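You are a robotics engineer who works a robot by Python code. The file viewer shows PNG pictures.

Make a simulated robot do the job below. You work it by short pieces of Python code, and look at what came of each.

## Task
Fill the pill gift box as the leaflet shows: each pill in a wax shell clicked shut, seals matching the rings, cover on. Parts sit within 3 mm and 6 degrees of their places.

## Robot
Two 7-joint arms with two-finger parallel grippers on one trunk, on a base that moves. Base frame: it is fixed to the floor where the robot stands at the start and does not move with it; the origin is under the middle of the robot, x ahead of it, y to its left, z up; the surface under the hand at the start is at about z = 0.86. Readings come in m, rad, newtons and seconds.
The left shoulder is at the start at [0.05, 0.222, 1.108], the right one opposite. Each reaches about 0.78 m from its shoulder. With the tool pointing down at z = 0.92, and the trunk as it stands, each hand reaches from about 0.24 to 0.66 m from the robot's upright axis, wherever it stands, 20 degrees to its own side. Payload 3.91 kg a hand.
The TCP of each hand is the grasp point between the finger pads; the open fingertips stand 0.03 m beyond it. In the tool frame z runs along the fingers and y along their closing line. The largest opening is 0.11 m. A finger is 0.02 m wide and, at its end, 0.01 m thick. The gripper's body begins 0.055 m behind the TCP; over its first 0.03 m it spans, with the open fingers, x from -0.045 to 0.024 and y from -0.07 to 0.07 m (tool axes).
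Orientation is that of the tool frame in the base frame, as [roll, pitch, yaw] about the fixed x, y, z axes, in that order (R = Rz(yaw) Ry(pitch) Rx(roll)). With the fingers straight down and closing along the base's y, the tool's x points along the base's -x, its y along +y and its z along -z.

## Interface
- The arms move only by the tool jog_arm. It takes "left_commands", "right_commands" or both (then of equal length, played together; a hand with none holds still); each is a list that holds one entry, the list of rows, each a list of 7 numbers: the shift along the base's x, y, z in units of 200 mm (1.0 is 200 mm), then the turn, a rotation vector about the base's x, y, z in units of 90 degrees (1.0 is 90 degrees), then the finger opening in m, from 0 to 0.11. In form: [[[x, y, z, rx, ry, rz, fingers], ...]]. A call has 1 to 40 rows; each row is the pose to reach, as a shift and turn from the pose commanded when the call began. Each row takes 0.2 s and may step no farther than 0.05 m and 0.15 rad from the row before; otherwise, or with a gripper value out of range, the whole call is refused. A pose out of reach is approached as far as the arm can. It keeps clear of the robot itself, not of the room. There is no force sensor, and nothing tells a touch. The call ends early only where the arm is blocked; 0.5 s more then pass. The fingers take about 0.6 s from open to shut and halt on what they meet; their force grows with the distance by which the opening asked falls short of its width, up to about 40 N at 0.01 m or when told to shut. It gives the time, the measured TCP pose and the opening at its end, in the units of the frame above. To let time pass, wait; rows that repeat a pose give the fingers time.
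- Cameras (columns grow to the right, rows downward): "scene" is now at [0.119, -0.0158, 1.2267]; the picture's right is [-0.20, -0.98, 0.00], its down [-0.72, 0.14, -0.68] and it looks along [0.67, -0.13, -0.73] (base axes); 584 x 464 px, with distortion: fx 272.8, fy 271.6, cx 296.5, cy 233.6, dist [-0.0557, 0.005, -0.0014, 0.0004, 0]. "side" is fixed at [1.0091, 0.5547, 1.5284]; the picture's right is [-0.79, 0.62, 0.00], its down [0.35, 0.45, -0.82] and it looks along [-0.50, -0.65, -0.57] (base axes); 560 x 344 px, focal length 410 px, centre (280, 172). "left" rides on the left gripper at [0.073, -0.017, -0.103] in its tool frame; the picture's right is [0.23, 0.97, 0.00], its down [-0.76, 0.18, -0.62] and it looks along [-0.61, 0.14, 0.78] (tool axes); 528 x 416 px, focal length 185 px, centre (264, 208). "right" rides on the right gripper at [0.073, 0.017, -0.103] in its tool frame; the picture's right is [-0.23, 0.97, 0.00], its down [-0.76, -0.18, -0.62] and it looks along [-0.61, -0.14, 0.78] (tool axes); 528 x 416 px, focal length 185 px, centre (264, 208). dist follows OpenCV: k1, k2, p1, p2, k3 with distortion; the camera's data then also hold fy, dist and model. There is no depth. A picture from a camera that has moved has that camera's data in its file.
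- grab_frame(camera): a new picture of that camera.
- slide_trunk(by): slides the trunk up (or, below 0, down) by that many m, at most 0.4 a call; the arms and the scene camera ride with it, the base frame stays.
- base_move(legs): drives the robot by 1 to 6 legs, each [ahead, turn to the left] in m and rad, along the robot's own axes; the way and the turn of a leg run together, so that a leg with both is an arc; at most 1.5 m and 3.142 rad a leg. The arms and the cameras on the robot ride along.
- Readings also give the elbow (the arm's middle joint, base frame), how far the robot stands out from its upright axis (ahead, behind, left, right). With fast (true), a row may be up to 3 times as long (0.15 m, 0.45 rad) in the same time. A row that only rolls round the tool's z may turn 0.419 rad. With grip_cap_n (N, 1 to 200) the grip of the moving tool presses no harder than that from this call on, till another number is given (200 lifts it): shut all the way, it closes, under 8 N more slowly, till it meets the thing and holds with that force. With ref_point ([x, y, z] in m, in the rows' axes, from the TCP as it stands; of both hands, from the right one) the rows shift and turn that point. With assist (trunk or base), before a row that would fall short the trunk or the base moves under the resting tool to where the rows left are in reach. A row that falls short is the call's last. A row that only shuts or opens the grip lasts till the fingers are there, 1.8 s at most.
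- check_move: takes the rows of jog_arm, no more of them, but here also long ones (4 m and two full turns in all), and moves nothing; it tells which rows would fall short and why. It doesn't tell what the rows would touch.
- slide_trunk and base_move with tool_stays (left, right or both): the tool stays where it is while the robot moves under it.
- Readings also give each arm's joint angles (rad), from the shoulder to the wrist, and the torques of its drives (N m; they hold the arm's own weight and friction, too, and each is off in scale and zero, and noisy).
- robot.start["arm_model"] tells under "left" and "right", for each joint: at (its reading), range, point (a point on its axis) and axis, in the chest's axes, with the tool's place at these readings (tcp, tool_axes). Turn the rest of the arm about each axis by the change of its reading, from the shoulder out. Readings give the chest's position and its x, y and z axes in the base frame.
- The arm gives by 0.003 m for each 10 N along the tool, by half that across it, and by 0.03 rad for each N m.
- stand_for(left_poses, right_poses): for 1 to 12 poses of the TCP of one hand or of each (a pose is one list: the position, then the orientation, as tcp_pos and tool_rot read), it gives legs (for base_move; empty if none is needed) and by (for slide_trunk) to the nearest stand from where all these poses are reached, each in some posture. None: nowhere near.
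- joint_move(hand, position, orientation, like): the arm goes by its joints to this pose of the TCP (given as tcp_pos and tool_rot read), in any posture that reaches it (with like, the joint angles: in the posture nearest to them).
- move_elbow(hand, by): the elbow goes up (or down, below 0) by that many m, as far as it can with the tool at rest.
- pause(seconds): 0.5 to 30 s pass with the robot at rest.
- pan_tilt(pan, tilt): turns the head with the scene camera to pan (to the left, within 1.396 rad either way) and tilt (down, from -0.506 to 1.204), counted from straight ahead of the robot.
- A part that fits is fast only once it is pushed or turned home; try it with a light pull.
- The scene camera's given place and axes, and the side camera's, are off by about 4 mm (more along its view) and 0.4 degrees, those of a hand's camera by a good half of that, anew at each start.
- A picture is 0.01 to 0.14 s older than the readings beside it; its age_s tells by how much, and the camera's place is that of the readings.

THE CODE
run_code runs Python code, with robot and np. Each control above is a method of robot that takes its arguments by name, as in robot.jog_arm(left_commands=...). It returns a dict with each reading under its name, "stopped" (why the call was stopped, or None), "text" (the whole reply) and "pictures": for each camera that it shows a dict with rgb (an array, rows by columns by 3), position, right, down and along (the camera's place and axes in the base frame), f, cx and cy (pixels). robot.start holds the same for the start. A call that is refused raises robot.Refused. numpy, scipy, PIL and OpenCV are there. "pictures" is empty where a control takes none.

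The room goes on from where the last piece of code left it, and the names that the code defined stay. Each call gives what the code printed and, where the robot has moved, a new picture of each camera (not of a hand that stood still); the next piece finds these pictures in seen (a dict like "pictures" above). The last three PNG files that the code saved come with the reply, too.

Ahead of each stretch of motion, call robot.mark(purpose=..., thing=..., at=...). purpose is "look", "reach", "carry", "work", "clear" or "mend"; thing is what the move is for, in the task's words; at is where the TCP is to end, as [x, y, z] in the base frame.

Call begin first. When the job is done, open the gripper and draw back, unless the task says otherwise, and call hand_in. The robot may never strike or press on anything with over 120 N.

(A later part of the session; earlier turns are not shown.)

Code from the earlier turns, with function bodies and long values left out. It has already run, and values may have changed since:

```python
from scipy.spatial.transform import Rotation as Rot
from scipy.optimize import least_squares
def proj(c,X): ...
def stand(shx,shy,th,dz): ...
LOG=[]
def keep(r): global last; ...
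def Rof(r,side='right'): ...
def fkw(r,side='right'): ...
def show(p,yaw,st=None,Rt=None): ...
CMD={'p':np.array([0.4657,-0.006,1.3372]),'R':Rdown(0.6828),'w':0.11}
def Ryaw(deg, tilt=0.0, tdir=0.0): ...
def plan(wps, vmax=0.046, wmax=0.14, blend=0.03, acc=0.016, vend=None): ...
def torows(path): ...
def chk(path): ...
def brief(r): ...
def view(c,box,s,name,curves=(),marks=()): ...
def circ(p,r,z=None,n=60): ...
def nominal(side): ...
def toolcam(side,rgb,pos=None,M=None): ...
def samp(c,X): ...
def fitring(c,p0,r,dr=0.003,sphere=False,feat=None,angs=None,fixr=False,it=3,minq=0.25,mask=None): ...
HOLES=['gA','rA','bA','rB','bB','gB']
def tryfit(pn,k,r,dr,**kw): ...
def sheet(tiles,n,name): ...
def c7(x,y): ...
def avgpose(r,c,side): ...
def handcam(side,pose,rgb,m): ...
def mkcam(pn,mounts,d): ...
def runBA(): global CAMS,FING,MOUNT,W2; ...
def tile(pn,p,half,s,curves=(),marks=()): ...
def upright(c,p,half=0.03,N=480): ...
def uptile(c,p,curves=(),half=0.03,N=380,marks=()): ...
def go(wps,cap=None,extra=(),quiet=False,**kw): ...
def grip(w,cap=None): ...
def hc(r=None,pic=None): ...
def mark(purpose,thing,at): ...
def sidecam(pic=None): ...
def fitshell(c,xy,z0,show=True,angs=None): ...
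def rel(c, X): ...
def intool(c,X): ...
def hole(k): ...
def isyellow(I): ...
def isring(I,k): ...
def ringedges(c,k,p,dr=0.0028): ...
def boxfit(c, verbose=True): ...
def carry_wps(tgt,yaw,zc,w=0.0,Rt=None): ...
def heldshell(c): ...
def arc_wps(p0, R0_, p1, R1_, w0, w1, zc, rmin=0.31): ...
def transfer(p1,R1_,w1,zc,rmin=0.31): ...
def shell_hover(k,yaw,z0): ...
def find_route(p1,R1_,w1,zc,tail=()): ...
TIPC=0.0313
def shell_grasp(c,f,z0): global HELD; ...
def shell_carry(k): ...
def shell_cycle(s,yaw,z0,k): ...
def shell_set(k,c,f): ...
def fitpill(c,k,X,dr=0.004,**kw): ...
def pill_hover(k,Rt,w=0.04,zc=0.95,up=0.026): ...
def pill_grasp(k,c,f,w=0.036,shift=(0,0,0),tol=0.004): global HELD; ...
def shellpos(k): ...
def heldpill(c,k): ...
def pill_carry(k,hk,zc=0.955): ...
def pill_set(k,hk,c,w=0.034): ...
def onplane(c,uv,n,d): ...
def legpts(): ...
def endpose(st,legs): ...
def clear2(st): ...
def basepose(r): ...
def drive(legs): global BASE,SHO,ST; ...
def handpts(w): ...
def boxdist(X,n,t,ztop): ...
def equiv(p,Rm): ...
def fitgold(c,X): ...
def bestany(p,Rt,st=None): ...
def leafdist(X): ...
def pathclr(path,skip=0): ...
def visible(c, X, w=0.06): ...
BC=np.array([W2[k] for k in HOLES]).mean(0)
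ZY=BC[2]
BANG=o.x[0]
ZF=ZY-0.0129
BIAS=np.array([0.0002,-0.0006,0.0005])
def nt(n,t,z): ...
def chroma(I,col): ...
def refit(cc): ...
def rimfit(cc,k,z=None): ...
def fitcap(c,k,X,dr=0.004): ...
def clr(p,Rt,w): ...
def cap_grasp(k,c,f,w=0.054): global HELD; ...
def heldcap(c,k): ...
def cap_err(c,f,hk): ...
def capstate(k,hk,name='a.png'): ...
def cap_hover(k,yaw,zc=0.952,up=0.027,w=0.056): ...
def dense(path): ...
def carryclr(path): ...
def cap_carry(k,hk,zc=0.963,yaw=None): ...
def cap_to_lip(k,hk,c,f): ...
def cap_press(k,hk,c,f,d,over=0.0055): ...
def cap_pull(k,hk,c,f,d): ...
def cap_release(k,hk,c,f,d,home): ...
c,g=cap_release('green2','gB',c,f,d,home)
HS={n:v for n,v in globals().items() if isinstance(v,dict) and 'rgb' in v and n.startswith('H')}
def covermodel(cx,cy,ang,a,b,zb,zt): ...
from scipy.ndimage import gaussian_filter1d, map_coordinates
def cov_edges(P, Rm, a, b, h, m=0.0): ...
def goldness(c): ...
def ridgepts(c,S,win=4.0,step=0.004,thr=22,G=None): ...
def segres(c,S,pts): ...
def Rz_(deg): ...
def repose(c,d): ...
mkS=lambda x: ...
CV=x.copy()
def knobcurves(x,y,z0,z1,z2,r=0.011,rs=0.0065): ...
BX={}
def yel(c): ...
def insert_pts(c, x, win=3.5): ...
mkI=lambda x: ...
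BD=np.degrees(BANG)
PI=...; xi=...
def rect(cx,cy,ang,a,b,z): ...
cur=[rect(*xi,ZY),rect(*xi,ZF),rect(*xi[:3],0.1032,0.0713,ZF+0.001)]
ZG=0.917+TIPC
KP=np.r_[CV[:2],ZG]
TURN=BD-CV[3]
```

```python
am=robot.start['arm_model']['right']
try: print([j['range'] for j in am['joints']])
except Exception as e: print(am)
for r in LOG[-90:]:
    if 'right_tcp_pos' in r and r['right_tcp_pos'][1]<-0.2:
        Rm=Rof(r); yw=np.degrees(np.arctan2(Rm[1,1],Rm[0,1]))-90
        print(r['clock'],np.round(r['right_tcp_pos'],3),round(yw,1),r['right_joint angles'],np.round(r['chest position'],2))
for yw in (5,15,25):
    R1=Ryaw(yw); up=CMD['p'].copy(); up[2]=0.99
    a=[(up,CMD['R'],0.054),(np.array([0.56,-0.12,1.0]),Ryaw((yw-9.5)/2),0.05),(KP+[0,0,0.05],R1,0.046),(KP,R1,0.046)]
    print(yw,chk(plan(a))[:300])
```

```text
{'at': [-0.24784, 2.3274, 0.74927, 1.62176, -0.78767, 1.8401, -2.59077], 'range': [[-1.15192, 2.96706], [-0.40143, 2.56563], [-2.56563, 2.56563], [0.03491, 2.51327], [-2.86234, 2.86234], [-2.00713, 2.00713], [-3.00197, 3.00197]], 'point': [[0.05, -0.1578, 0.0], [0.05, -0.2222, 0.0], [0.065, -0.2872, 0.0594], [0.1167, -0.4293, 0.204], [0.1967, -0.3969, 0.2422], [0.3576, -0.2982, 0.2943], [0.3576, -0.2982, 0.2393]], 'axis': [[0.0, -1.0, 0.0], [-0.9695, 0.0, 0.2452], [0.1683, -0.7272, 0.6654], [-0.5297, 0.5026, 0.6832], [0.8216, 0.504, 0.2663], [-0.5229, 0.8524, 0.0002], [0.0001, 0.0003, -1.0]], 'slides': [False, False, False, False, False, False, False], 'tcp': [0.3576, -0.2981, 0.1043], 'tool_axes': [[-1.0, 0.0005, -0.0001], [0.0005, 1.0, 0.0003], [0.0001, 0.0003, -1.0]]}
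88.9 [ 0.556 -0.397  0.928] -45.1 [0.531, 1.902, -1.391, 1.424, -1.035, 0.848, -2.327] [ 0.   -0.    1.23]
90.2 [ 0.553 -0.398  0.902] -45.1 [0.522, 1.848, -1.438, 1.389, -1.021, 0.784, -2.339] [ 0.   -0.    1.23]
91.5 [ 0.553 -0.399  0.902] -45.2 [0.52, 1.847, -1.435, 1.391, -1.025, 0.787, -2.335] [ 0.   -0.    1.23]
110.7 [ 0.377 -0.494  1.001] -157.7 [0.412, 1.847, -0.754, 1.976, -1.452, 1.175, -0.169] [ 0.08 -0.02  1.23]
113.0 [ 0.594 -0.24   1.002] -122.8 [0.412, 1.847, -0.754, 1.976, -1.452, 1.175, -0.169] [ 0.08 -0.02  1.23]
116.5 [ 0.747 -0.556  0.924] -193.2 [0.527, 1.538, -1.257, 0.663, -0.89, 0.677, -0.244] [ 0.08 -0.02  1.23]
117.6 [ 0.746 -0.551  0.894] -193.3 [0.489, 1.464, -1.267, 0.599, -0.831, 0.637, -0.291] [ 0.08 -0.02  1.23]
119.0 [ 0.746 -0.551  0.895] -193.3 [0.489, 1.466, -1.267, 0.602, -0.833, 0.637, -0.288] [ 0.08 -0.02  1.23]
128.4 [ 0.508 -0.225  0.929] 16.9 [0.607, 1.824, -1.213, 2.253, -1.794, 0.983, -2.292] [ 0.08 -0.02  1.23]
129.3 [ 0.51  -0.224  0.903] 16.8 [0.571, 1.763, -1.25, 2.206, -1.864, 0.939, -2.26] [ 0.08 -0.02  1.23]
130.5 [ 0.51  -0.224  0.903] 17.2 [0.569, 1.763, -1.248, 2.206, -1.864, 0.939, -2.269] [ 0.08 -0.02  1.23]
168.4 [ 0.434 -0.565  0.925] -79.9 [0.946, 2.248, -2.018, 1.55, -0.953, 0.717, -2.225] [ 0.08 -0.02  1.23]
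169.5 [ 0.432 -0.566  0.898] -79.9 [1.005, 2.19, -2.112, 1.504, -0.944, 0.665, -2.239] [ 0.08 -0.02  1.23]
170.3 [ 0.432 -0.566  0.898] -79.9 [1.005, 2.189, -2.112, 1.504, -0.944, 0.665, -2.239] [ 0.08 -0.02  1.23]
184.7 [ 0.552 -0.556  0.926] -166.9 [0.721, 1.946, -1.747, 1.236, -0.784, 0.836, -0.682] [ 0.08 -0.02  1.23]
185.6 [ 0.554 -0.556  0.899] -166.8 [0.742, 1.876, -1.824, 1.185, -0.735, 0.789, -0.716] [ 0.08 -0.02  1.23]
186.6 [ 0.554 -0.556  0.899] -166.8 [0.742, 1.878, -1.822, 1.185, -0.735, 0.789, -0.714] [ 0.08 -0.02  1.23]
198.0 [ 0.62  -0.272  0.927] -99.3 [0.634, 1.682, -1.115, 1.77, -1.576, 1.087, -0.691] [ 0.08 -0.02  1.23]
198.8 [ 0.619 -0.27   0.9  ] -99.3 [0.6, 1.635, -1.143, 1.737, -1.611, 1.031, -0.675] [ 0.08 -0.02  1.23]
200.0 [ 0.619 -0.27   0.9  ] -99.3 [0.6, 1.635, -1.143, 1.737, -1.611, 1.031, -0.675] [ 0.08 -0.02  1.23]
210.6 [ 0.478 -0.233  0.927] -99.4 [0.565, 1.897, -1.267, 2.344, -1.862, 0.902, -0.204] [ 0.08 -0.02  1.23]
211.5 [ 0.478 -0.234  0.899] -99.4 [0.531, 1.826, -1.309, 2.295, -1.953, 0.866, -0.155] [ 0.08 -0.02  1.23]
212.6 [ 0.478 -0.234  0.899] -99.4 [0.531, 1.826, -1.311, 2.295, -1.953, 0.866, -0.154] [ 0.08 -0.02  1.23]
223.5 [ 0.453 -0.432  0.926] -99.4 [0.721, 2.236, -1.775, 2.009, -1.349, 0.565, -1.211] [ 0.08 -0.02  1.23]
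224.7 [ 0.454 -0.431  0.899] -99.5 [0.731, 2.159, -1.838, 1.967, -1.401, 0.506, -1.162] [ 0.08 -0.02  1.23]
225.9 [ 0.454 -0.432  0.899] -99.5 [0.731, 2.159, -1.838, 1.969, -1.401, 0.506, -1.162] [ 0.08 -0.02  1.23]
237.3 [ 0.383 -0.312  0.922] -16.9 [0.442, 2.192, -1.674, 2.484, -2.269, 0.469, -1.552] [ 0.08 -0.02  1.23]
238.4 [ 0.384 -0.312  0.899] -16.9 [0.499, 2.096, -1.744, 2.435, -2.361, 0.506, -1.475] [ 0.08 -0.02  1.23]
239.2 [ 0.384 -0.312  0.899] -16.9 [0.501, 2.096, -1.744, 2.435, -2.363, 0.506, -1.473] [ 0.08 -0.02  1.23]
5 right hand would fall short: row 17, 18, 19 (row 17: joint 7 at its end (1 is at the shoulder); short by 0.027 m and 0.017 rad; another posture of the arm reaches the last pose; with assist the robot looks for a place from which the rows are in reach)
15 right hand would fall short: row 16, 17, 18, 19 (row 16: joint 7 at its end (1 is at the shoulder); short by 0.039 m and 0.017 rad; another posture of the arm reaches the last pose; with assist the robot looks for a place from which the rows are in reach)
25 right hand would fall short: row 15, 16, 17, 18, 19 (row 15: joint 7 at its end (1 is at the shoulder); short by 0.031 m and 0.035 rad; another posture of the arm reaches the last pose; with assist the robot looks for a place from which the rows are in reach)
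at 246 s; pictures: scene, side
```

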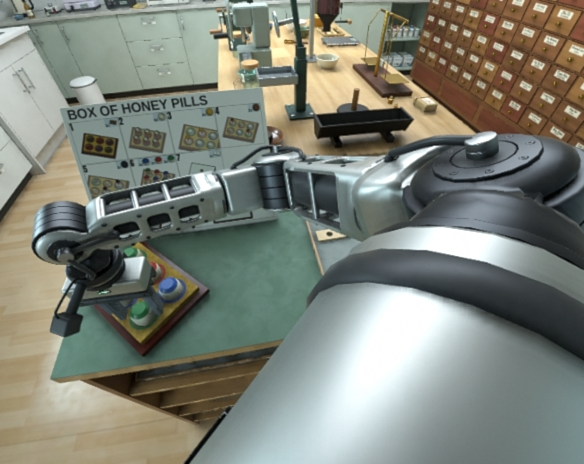

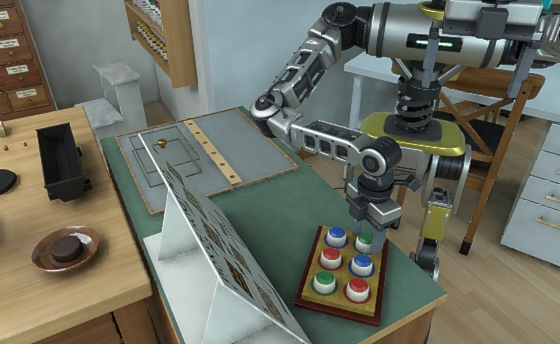

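```python
YK=-25; R1=Ryaw(YK)
up=CMD['p'].copy(); up[2]=0.99
ZG=0.9175+TIPC; KP=np.r_[CV[:2],ZG]
a=[(up,CMD['R'],0.054),(np.array([0.55,-0.14,1.005]),Ryaw(-17),0.05),(KP+[0,0,0.056],R1,0.046),(KP,R1,0.046)]
kw=dict(vend=0.005,acc=0.014,blend=0.03)
p1=plan(a,**kw); t=chk(p1); print(len(p1),t); print(pathclr(dense(p1)))
for p,_,w in p1[:5]+p1[-7:]: print(np.round(p,4),round(w,3))
# fingers against the closed shells on the way up
def shellclr(path):
    m=9
    for p,Rm,w in path:
        X=p+handpts(w)@Rm.T
        for k in HOLES:
            d=np.c_[np.linalg.norm(X[:,:2]-hole(k)[:2],axis=1)-0.020,X[:,2]-0.9125]
            m=min(m,(np.linalg.norm(np.maximum(d,0),axis=1)+np.minimum(d.max(1),0)).min())
    return round(m*1000,1)
print('shell clr',shellclr(dense(p1)))
assert t.startswith('every') and shellclr(dense(p1))>4 and pathclr(dense(p1))['leaf']>20 and pathclr(dense(p1))['knob']>2
mark('reach','cover',KP)
go(a,**kw)
HK=hc()
def covfit(c,P,Rm,prior=(0.003,0.003,0.003,0.02,0.02,0.03),wins=(4,2.5,2),verbose=True):
    d=np.zeros(6); mk=lambda d: cov_edges(P+d[:3],Rot.from_rotvec(d[3:]).as_matrix()@Rm,*CV[4:7]); G=goldness(c)
    for w in wins:
        pts=ridgepts(c,mk(d),win=w,G=G,step=0.003)
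        o=least_squares(lambda z: np.r_[segres(c,mk(z),pts)/0.4,z/np.array(prior)],d,loss='soft_l1',x_scale=1e-3); d=o.x
    if verbose: print('covfit d',np.round(d*1000,2),'sd',np.round(np.sqrt(np.diag(np.linalg.inv(o.jac.T@o.jac)))*1000,2),'n',np.bincount(pts[:,0].astype(int),minlength=8),'mad',round(np.median(np.abs(o.fun))*0.4,3))
    return P+d[:3],Rot.from_rotvec(d[3:]).as_matrix()@Rm,pts
P1,RC1,pts=covfit(HK,CV[:3],Rz_(CV[3]),prior=(0.003,0.003,0.003,0.003,0.003,0.02))
kn3=P1+RC1@np.array([0,0,0.063]); print('knob in tool mm',np.round(HK['pose'][1].T@(kn3-HK['pose'][0])*1000,2))
view(HK,(0,0,528,300),2.6,'a.png',curves=[np.array(s) for s in cov_edges(P1,RC1,*CV[4:7])]+knobcurves(P1[0],P1[1],0.912,0.9225,0.935))
```

```text
20 every row is in reach
{'cover': 4.0, 'knob': 6.6, 'strip': 103.1, 'rim': 104.5, 'leaf': 96.7}
[0.4731 0.1675 0.9379] 0.054
[0.4731 0.1674 0.9644] 0.054
[0.4771 0.1515 0.9888] 0.054
[0.4873 0.1109 0.9928] 0.053
[0.4979 0.0685 0.9948] 0.053
[ 0.6135 -0.3077  1.0049] 0.048
[ 0.629  -0.3487  1.0049] 0.047
[ 0.6445 -0.3897  1.0048] 0.047
[ 0.6572 -0.4234  0.9969] 0.046
[ 0.6594 -0.4291  0.9717] 0.046
[ 0.6594 -0.4291  0.9536] 0.046
[ 0.6594 -0.4291  0.9488] 0.046
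shell clr 6.4
t 250.6 stop None cmd [ 0.6594 -0.4291  0.9488] read-cmd [ 1.5 -1.   0.9] fk-cmd [ 1.  -0.5 -0.1] rot err [-1.  0.  7.] w 0.0463 
   q [0.838, 1.749, -1.356, 1.281, -1.29, 1.126, -2.621] tau [2.95, 9.59, 5.02, -1.97, -0.06, -0.02, 0.07] chest [0.0796, -0.022, 1.2322]
covfit d [ 0.36  0.38  0.14 -1.31 -1.37  1.78] sd [0.1  0.04 0.07 1.43 1.16 0.8 ] n [37  8 31  0 37 38 31  6] mad 0.068
knob in tool mm [ 1.26  0.77 20.31]
at 251 s; pictures: scene, right, side, a.png
```

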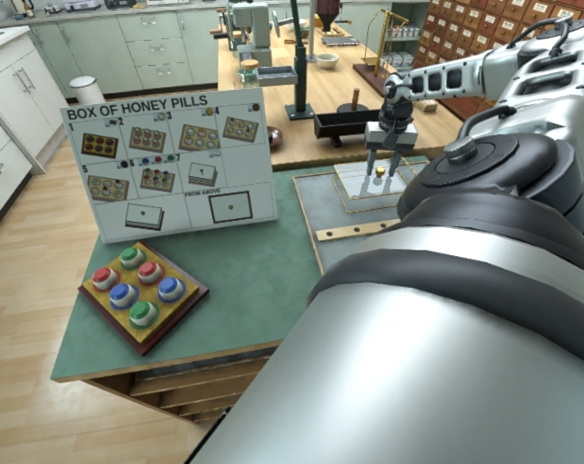

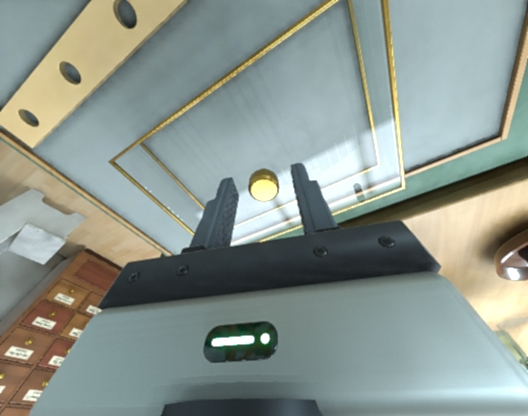

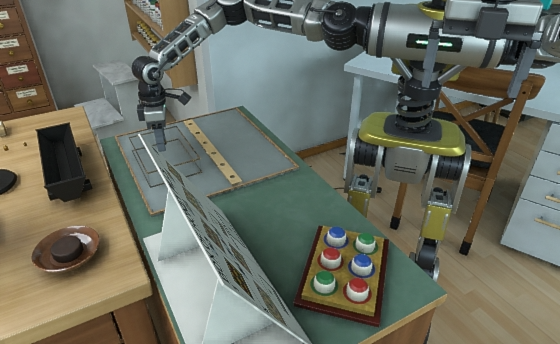

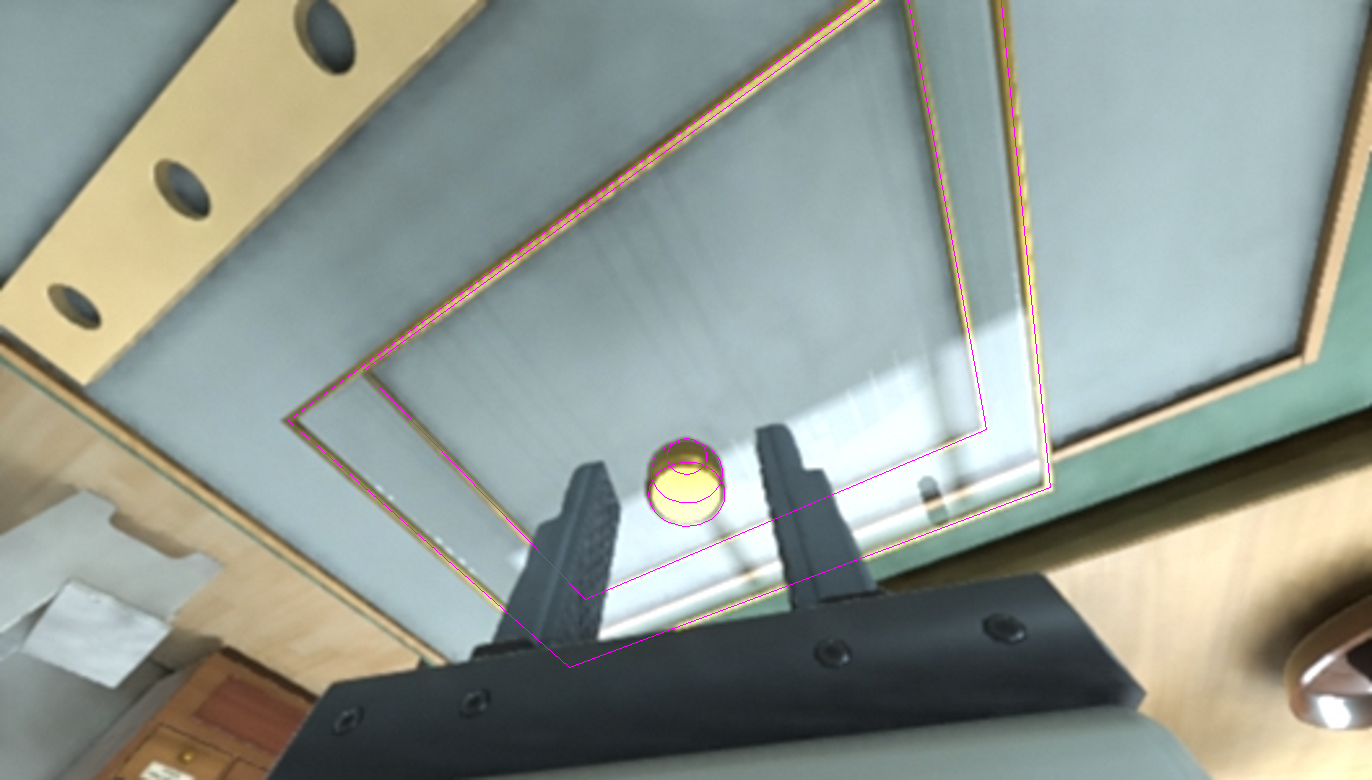

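```python
mark('reach','cover',KP)
grip(0.0,30)
HK2=hc()
P2,RC2,pts=covfit(HK2,P1,RC1,prior=(0.003,0.003,0.003,0.01,0.01,0.02))
pt,Rt=HK2['pose']; PinT=Rt.T@(P2-pt); RinT=Rt.T@RC2
print('cover in tool',np.round(PinT*1000,2),'euler world',np.round(Rot.from_matrix(RC2).as_euler('xyz',degrees=True),2))
view(HK2,(0,0,528,300),2.6,'a.png',curves=[np.array(s) for s in cov_edges(P2,RC2,*CV[4:7])])
def covpts():
    S=cov_edges(np.zeros(3),np.eye(3),CV[4]+0.002,CV[5]+0.002,CV[6]+0.003); X=np.concatenate([np.linspace(A,B,30) for A,B in S]); X[:,2]-=0.0015; return X
def covclr(path):
    out=dict(leaf=9,shell=9,table=9)
    for p,Rm,w in path:
        X=p+(PinT+covpts()@RinT.T)@Rm.T
        out['leaf']=min(out['leaf'],leafdist(X)); 
        for k in HOLES:
            d=np.c_[np.linalg.norm(X[:,:2]-hole(k)[:2],axis=1)-0.020,X[:,2]-0.9125]
            out['shell']=min(out['shell'],(np.linalg.norm(np.maximum(d,0),axis=1)+np.minimum(d.max(1),0)).min())
        out['table']=min(out['table'],X[:,2].min()-0.8705)
    return {k:round(float(v)*1000,1) for k,v in out.items()}
def hand_for(Pc,ang):
    Rm=Rz_(ang)@RinT.T; return Pc-Rm@PinT,Rm
ph,Rh=hand_for(np.r_[BC[:2],0.92],BD); print(ph,np.round(Rot.from_matrix(Rh@Ryaw(YK+TURN).T).as_rotvec()*1000,1))
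R2=Ryaw(YK+TURN)
b=[(KP+[0,0,0.075],R1,0),(np.array([0.53,-0.18,1.025]),Ryaw(YK+TURN*0.3),0),(np.array([0.515,0.05,1.025]),Ryaw(YK+TURN*0.8),0),(np.r_[BC[:2],1.025],R2,0),(np.r_[BC[:2],0.985],R2,0)]
kw=dict(vmax=0.036,acc=0.008,vend=0.004,blend=0.035)
p2=plan(b,**kw); print(len(p2),chk(p2),covclr(dense(p2)[12:]),pathclr(dense(p2))['leaf'])
for p,_,w in p2: print(np.round(p,4))
```

```text
t 251.9 stop None cmd [ 0.6594 -0.4291  0.9488] read-cmd [ 1.3 -1.4  1.1] fk-cmd [ 0.6  0.2 -0.8] rot err [-1.  0.  7.] w 0.0232 
   q [0.838, 1.749, -1.358, 1.283, -1.288, 1.124, -2.623] tau [3.4, 9.34, 5.12, -2.4, 0.0, 0.06, 0.02] chest [0.0796, -0.022, 1.2322]
covfit d [-0.6  -0.82  0.18 -0.16 -0.44  0.7 ] sd [0.1  0.05 0.07 1.52 1.2  0.81] n [37 10 38  0 36 36 37  6] mad 0.064
cover in tool [ 1.08  0.12 82.43] euler world [-0.12  0.07 81.38]
[0.5435 0.1768 1.0024] [2.3 1.2 3.1]
26 every row is in reach {'leaf': 27.0, 'shell': 20.2, 'table': 30.4} 125.5
[ 0.6594 -0.4291  0.9564]
[ 0.6594 -0.4291  0.9717]
[ 0.6593 -0.4289  0.9944]
[ 0.655  -0.4207  1.0158]
[ 0.6429 -0.3973  1.024 ]
[ 0.627  -0.3667  1.0241]
[ 0.6111 -0.3362  1.0242]
[ 0.5953 -0.3056  1.0244]
[ 0.5794 -0.2751  1.0245]
[ 0.5635 -0.2445  1.0247]
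[ 0.5477 -0.214   1.0248]
[ 0.5345 -0.1827  1.025 ]
[ 0.5281 -0.1495  1.025 ]
[ 0.5258 -0.1152  1.025 ]
[ 0.5235 -0.0808  1.025 ]
[ 0.5213 -0.0465  1.025 ]
[ 0.5191 -0.0121  1.025 ]
[0.5169 0.0222 1.025 ]
[0.518  0.0563 1.025 ]
[0.5238 0.0901 1.025 ]
[0.5312 0.1237 1.025 ]
[0.5386 0.1573 1.025 ]
[0.5426 0.1755 1.0168]
[0.5431 0.178  1.0003]
[0.5431 0.178  0.9888]
[0.5431 0.178  0.985 ]
at 252 s; pictures: scene, right, side, a.png
```

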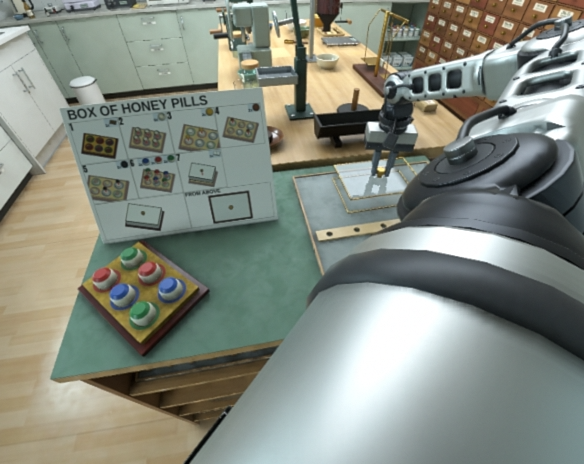

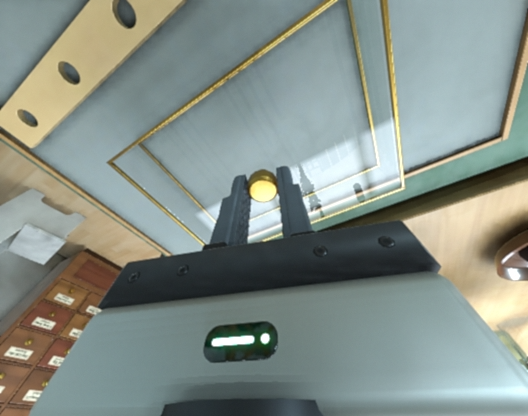

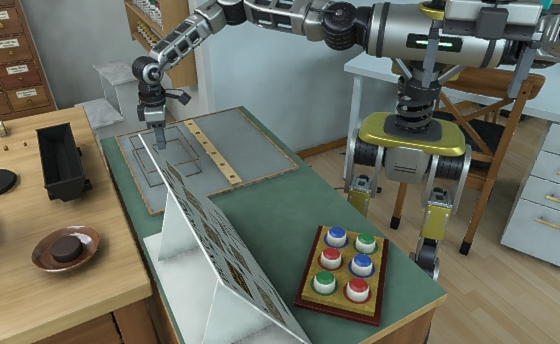

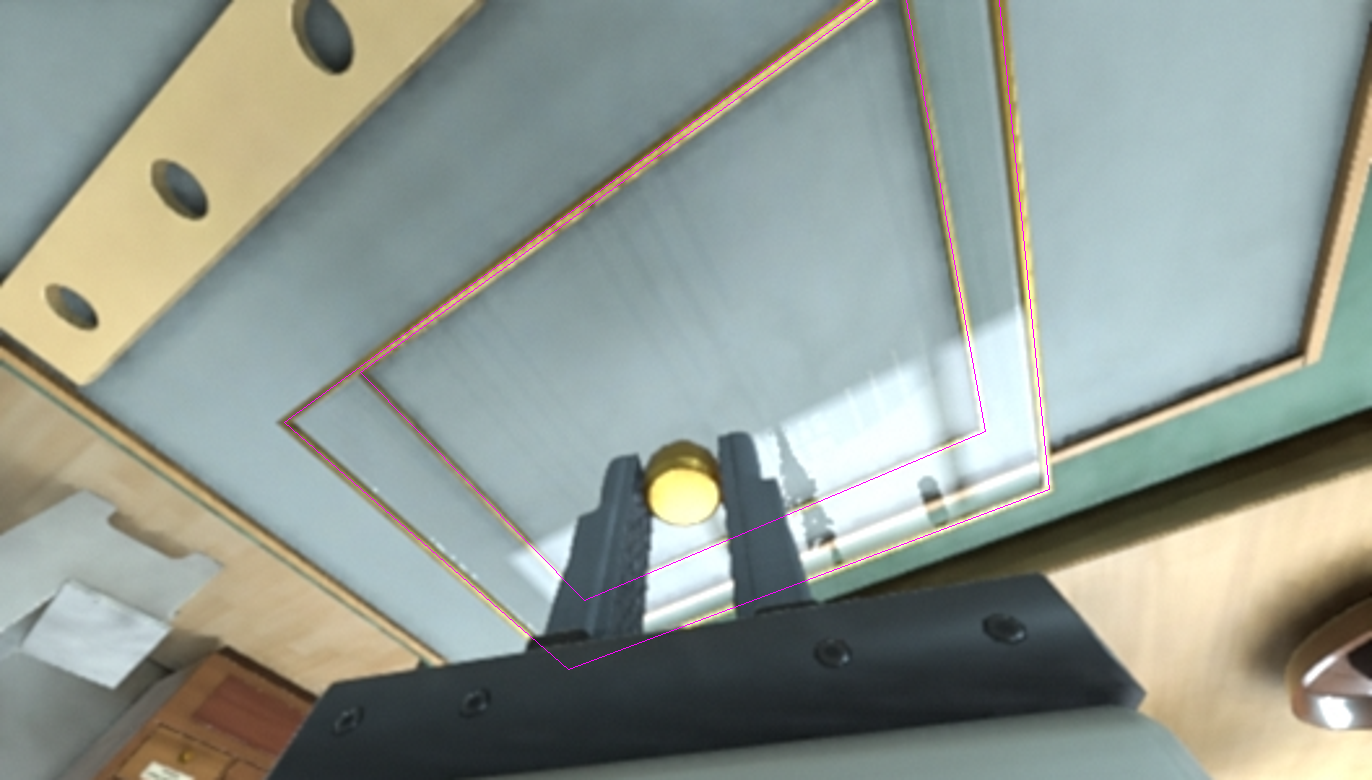

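```python
ph,Rh=hand_for(np.r_[BC[:2],0.8975],BD)
R2=Ryaw(YK+TURN+0.18); pe=ph-BIAS; 
b=[(KP+[0,0,0.075],R1,0),(np.array([0.53,-0.18,1.025]),Ryaw(YK+TURN*0.3),0),(np.array([0.515,0.05,1.025]),Ryaw(YK+TURN*0.8),0),(np.r_[pe[:2],1.025],R2,0),(pe,R2,0)]
p2=plan(b,**kw); t=chk(p2); cl=covclr(dense(p2)[12:]); print(len(p2),t,cl,pe)
assert t.startswith('every') and min(cl.values())>15
mark('carry','cover',pe)
go(b,**kw)
HC1=hc(); 
def covstate(c0,name='a.png'):
    global PinT,RinT
    c=boxfit(c0); pt,Rt=c['pose']
    P,Rm,pts=covfit(c,pt+Rt@PinT,Rt@RinT,prior=(0.002,0.002,0.002,0.015,0.015,0.02),wins=(3,2.5,2))
    print('in tool',np.round(Rt.T@(P-pt)*1000,2),'turned in grip',np.round(Rot.from_matrix(Rt.T@Rm@RinT.T).as_rotvec(degrees=True),2))
    Rb=Rz_(BD); e=Rb.T@(P-np.r_[BC[:2],ZF+0.001]); eu=Rot.from_matrix(Rb.T@Rm).as_euler('xyz',degrees=True)
    print('cover in box axes mm',np.round(e*1000,2),'deg',np.round(eu,2))
    print('corners off mm',[np.round((Rb.T@(s[0]-np.r_[BC[:2],ZF+0.001])-s0[0])*1000,1).tolist() for s,s0 in zip(cov_edges(P,Rm,*CV[4:7])[:4],cov_edges(np.zeros(3),np.eye(3),*CV[4:7]))])
    if name: view(c,(0,0,528,300),2.6,name,curves=[np.array(s) for s in cov_edges(P,Rm,*CV[4:7])]+[rect(*xi,ZY)],marks=[])
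    return c,P,Rm,pts
cA,PA,RA,pts=covstate(HC1)
view(cA,(0,0,528,300),2.6,'b.png')
```

```text
26 every row is in reach {'leaf': 27.0, 'shell': 21.0, 'table': 24.8} [0.5433 0.1774 0.9794]
t 257.6 stop None cmd [0.5433 0.1774 0.9794] read-cmd [-1.8  1.1 -0. ] fk-cmd [ 0.1 -0.2 -1.7] rot err [-1.  0.  4.] w 0.0232 
   q [1.241, 0.415, -1.288, 1.445, -1.888, 1.672, -0.339] tau [15.35, -0.49, 6.54, 0.83, -0.05, -0.07, 0.01] chest [0.0808, -0.0231, 1.2306]
boxfit d [ 0.67  0.39  0.35  1.23 -0.21 -1.28 -0.15 -0.07 -0.32] n {'gA': 76, 'rA': 47, 'bA': 33, 'rB': 89, 'bB': 90, 'gB': 74} mad 0.088 pose-cmd [ 0.08  0.29 -0.11]
covfit d [-0.52  0.46  0.25  4.23 -5.16  0.83] sd [0.12 0.11 0.09 1.84 1.47 0.93] n [41 40 39  0 39 36 27  0] mad 0.078
in tool [ 1.69 -0.22 82.18] turned in grip [-0.36  0.13 -0.05]
cover in box axes mm [ 0.19  1.32 24.55] deg [-0.08 -0.33  0.27]
corners off mm [[-0.1, 1.8, 25.1], [0.5, 1.8, 25.3], [0.5, 0.8, 24.1], [-0.1, 0.8, 23.9]]
at 258 s; pictures: scene, right, side, a.png, b.png
```

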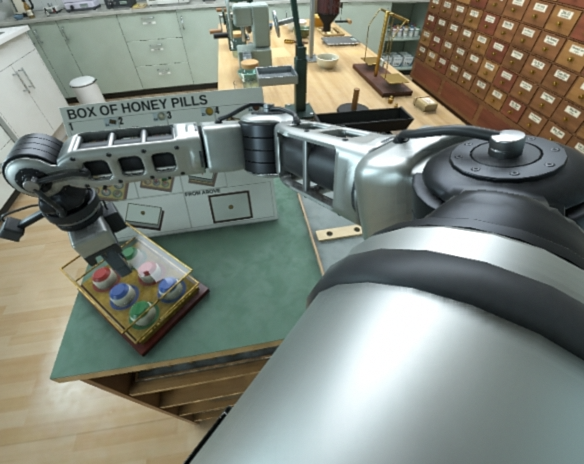

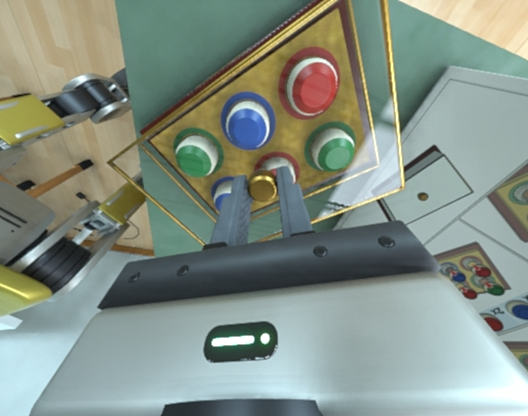

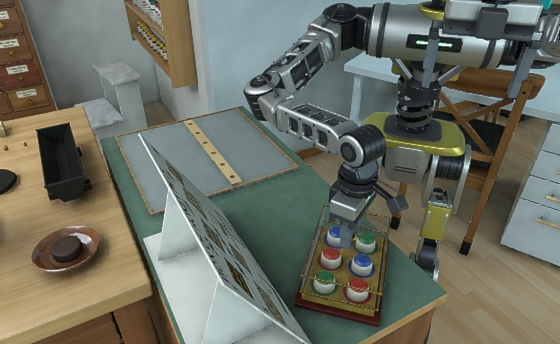

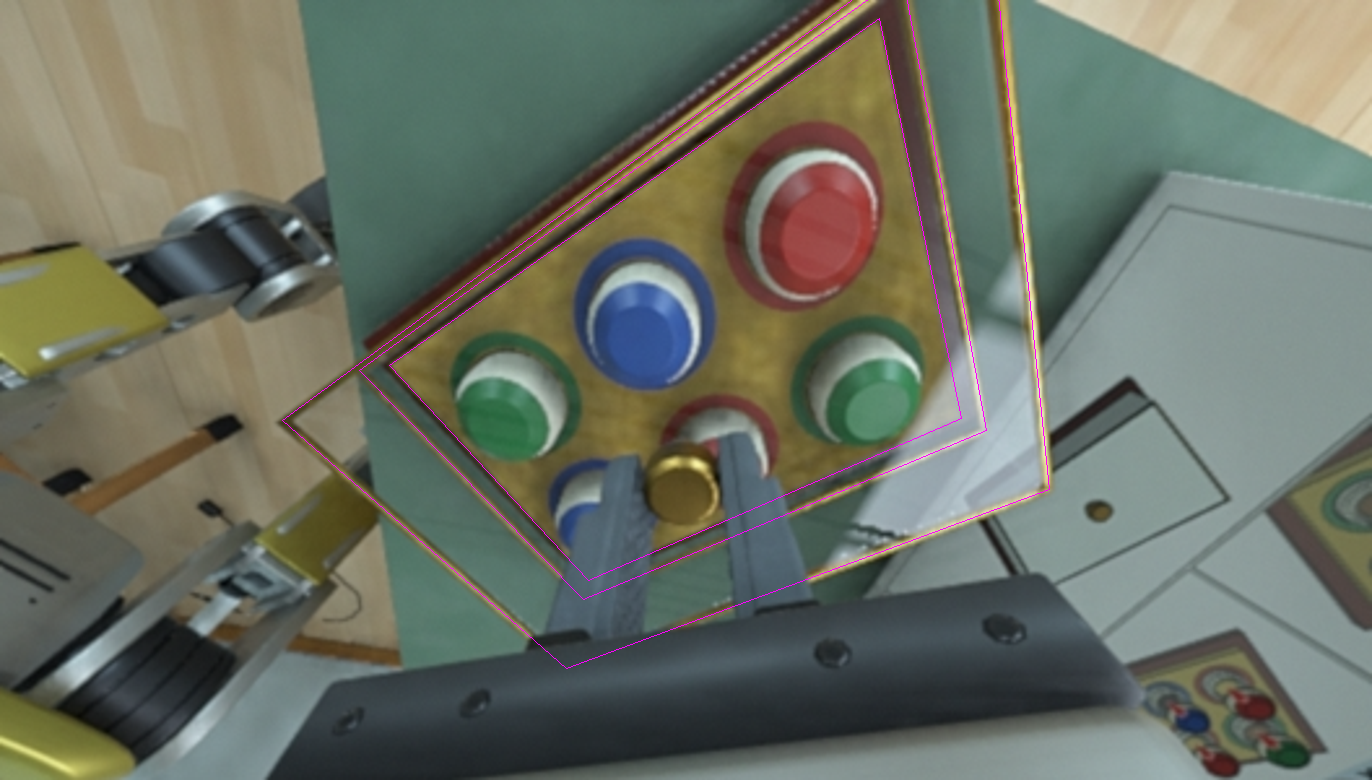

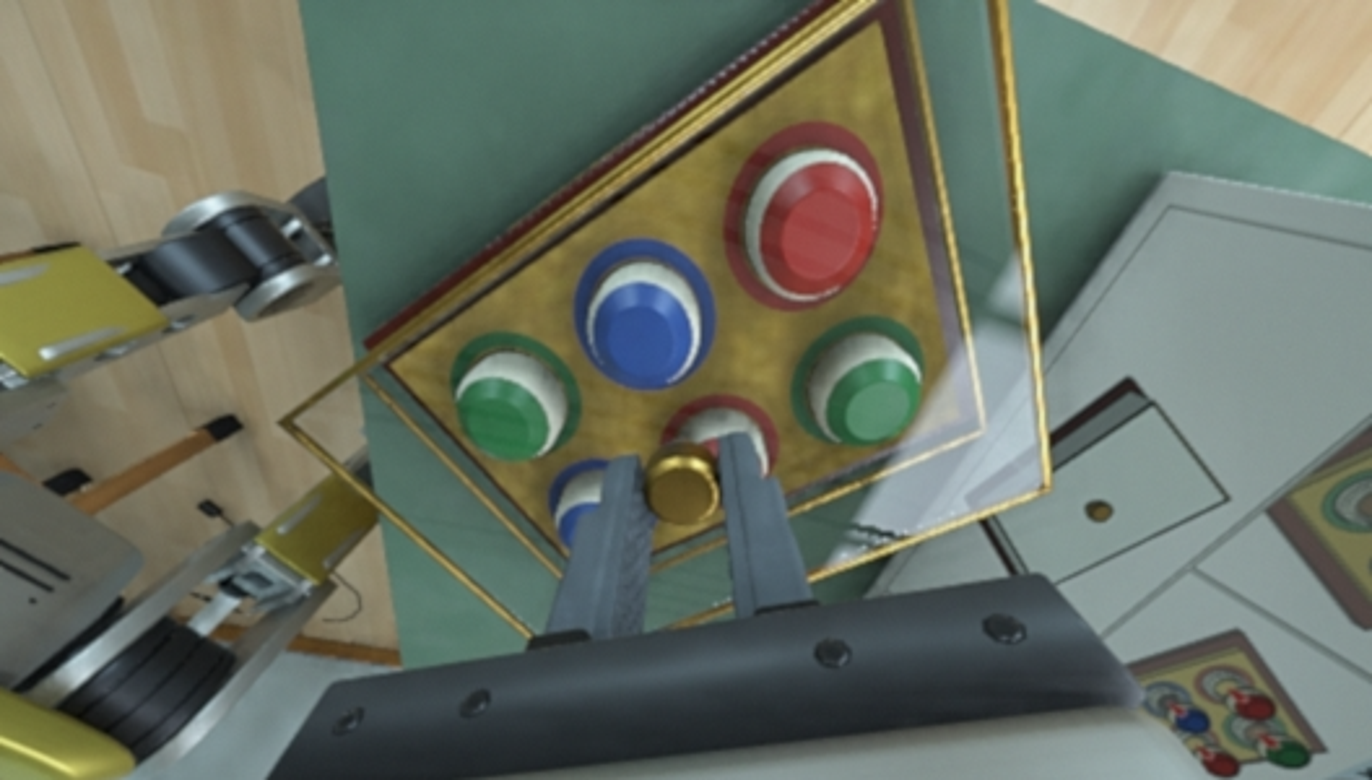

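```python
Rb=Rz_(BD)
p=CMD['p']+Rb@np.array([-0.0002,-0.0012,-0.0095]); Rn=Rz_(-0.25)@CMD['R']
mark('carry','cover',p)
go([(p,Rn,0)],acc=0.004,vend=0.003)
cB,PB,RB_,pts=covstate(hc())
sheet([uptile(sidecam(),np.r_[BC[:2],0.89],half=0.14,N=900)],1,'b.png')
```

```text
t 258.4 stop None cmd [0.5438 0.1763 0.9699] read-cmd [ 0.8  0.1 -0.1] fk-cmd [ 1.1 -0.6 -1.1] rot err [2. 0. 1.] w 0.0232 
   q [1.227, 0.419, -1.295, 1.44, -1.899, 1.655, -0.335] tau [15.2, -0.37, 6.57, 1.45, -0.04, -0.04, 0.04] chest [0.0808, -0.023, 1.2306]
boxfit d [-0.44  0.31  0.67  0.58 -0.12 -0.58 -0.15 -0.07 -0.31] n {'gA': 69, 'rA': 45, 'bA': 34, 'rB': 90, 'bB': 90, 'gB': 72} mad 0.085 pose-cmd [0.51 0.16 0.45]
covfit d [-0.44  0.41  0.25  5.47 -6.48  0.68] sd [0.14 0.13 0.09 2.   1.7  1.02] n [41 26  5  0 39 36 32  0] mad 0.094
in tool [ 1.62 -0.16 82.18] turned in grip [-0.45  0.17 -0.04]
cover in box axes mm [ 0.38 -0.28 15.62] deg [-0.03 -0.48 -0.22]
corners off mm [[0.6, -0.7, 16.4], [0.1, -0.7, 16.5], [0.1, 0.1, 14.8], [0.7, 0.1, 14.7]]
at 258 s; pictures: scene, right, side, a.png, b.png
```

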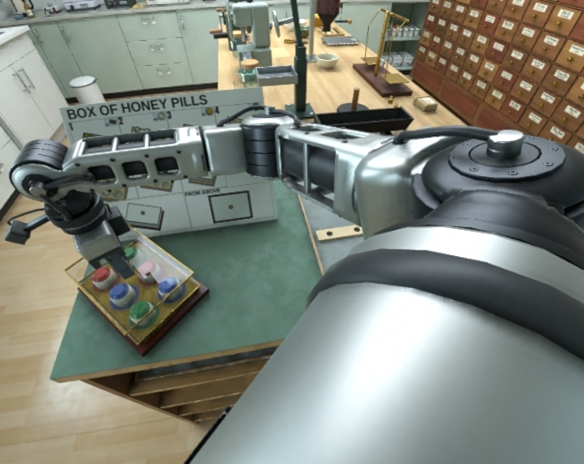

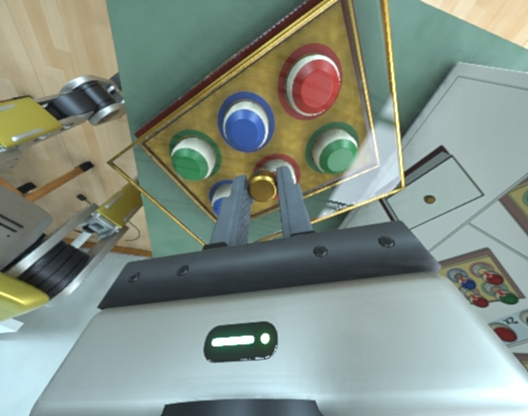

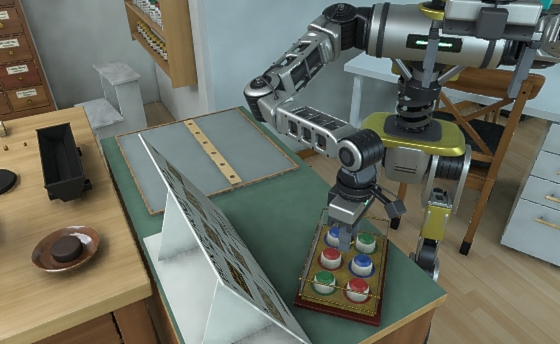

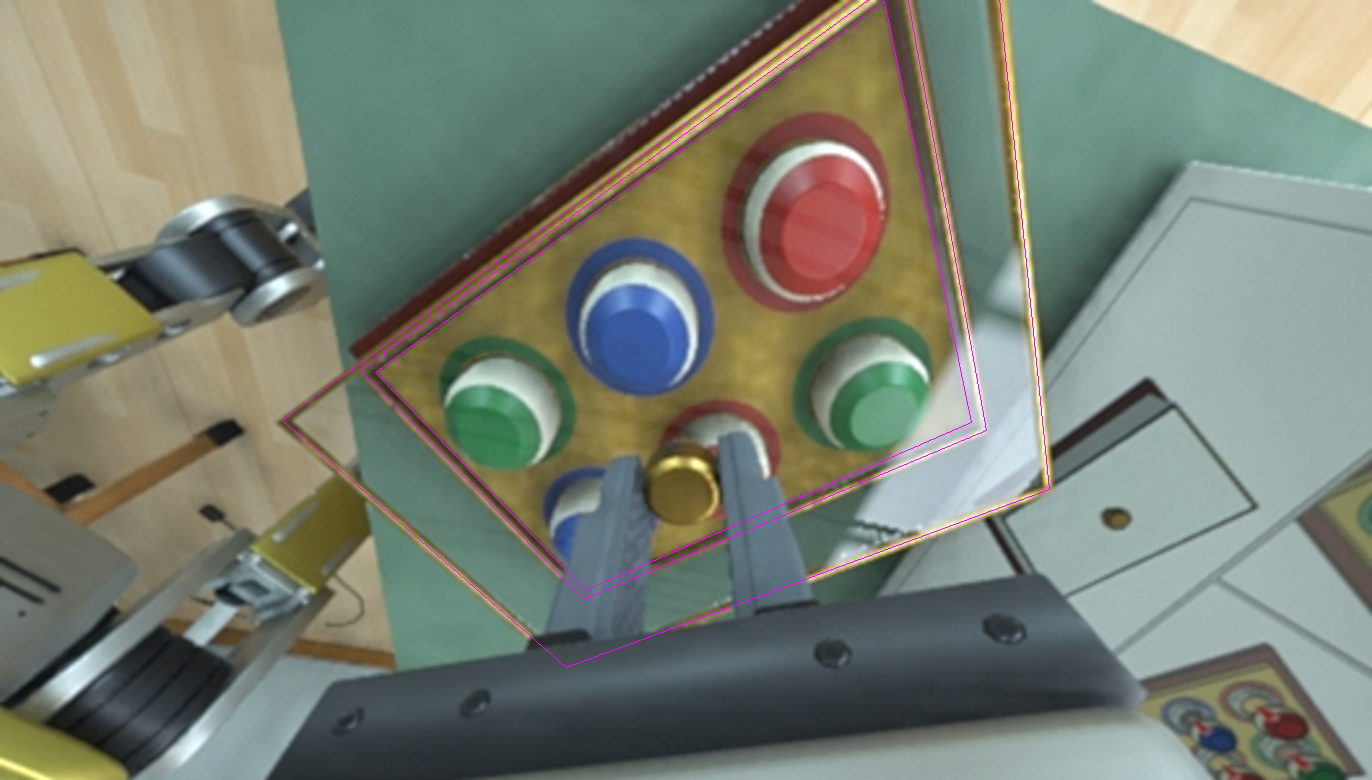

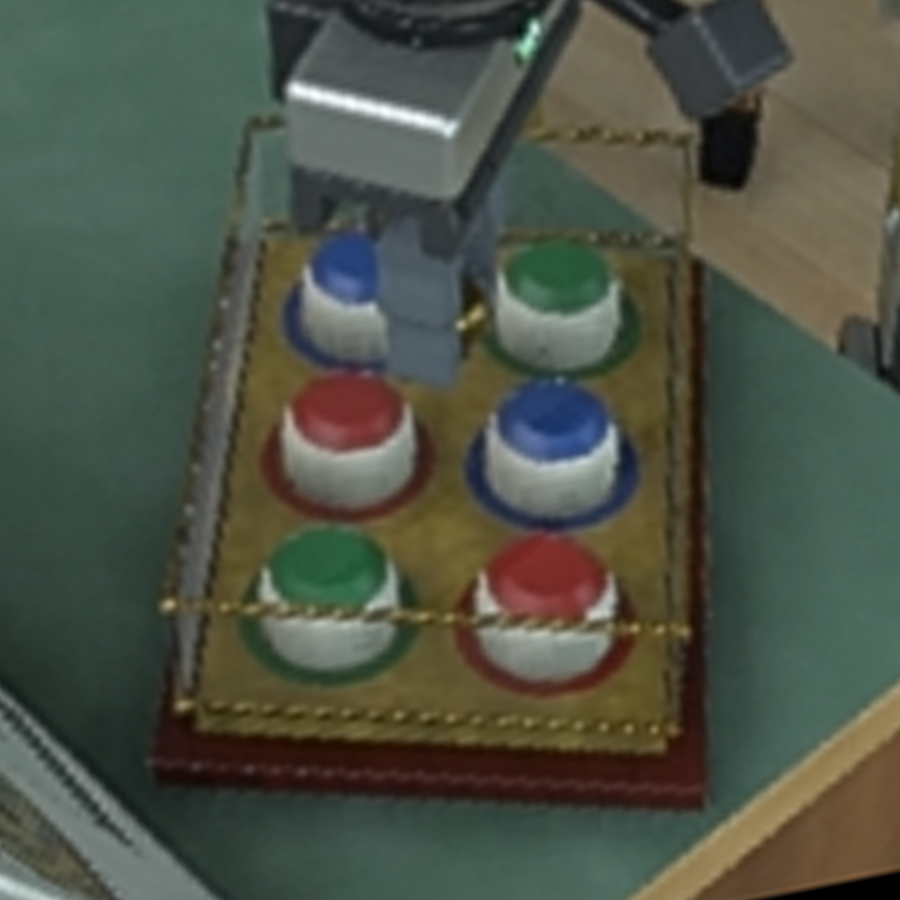

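```python
p=CMD['p']+Rb@np.array([-0.0003,0.0001,-0.0168]); Rn=Rz_(0.1)@CMD['R']
mark('carry','cover',p)
go([(p,Rn,0)],vmax=0.003,acc=0.002,vend=0.0015)
cC,PC,RC_,pts=covstate(hc())
sheet([uptile(sidecam(),np.r_[BC[:2],0.89],half=0.14,N=900)],1,'b.png')
```

```text
t 259.9 stop None cmd [0.5435 0.1762 0.9531] read-cmd [-0.3  0.2  4.2] fk-cmd [-0.1  1.   5.2] rot err [-1.  2.  0.] w 0.0232 
   q [1.208, 0.415, -1.307, 1.428, -1.915, 1.627, -0.344] tau [11.8, 1.04, 4.2, -0.19, -0.23, 0.13, -0.01] chest [0.0796, -0.0225, 1.2326]
boxfit d [ 0.23 -0.65 -1.09  0.98 -0.3  -0.69 -0.14 -0.05 -0.28] n {'gA': 62, 'rA': 38, 'bA': 37, 'rB': 90, 'bB': 90, 'gB': 69} mad 0.075 pose-cmd [ 0.4  -0.19  3.43]
covfit d [-0.28  0.21  0.15  2.47 -3.61  0.61] sd [0.14 0.12 0.11 2.34 1.88 1.12] n [ 0  3 15  0 39 37 37  2] mad 0.121
in tool [ 1.37 -0.07 82.28] turned in grip [-0.24  0.07 -0.04]
cover in box axes mm [-0.21 -0.69  1.69] deg [-0.1  -0.24 -0.16]
corners off mm [[-0.0, -1.0, 2.0], [-0.4, -1.0, 2.2], [-0.4, -0.4, 1.4], [-0.0, -0.4, 1.1]]
at 260 s; pictures: scene, right, side, a.png, b.png
```

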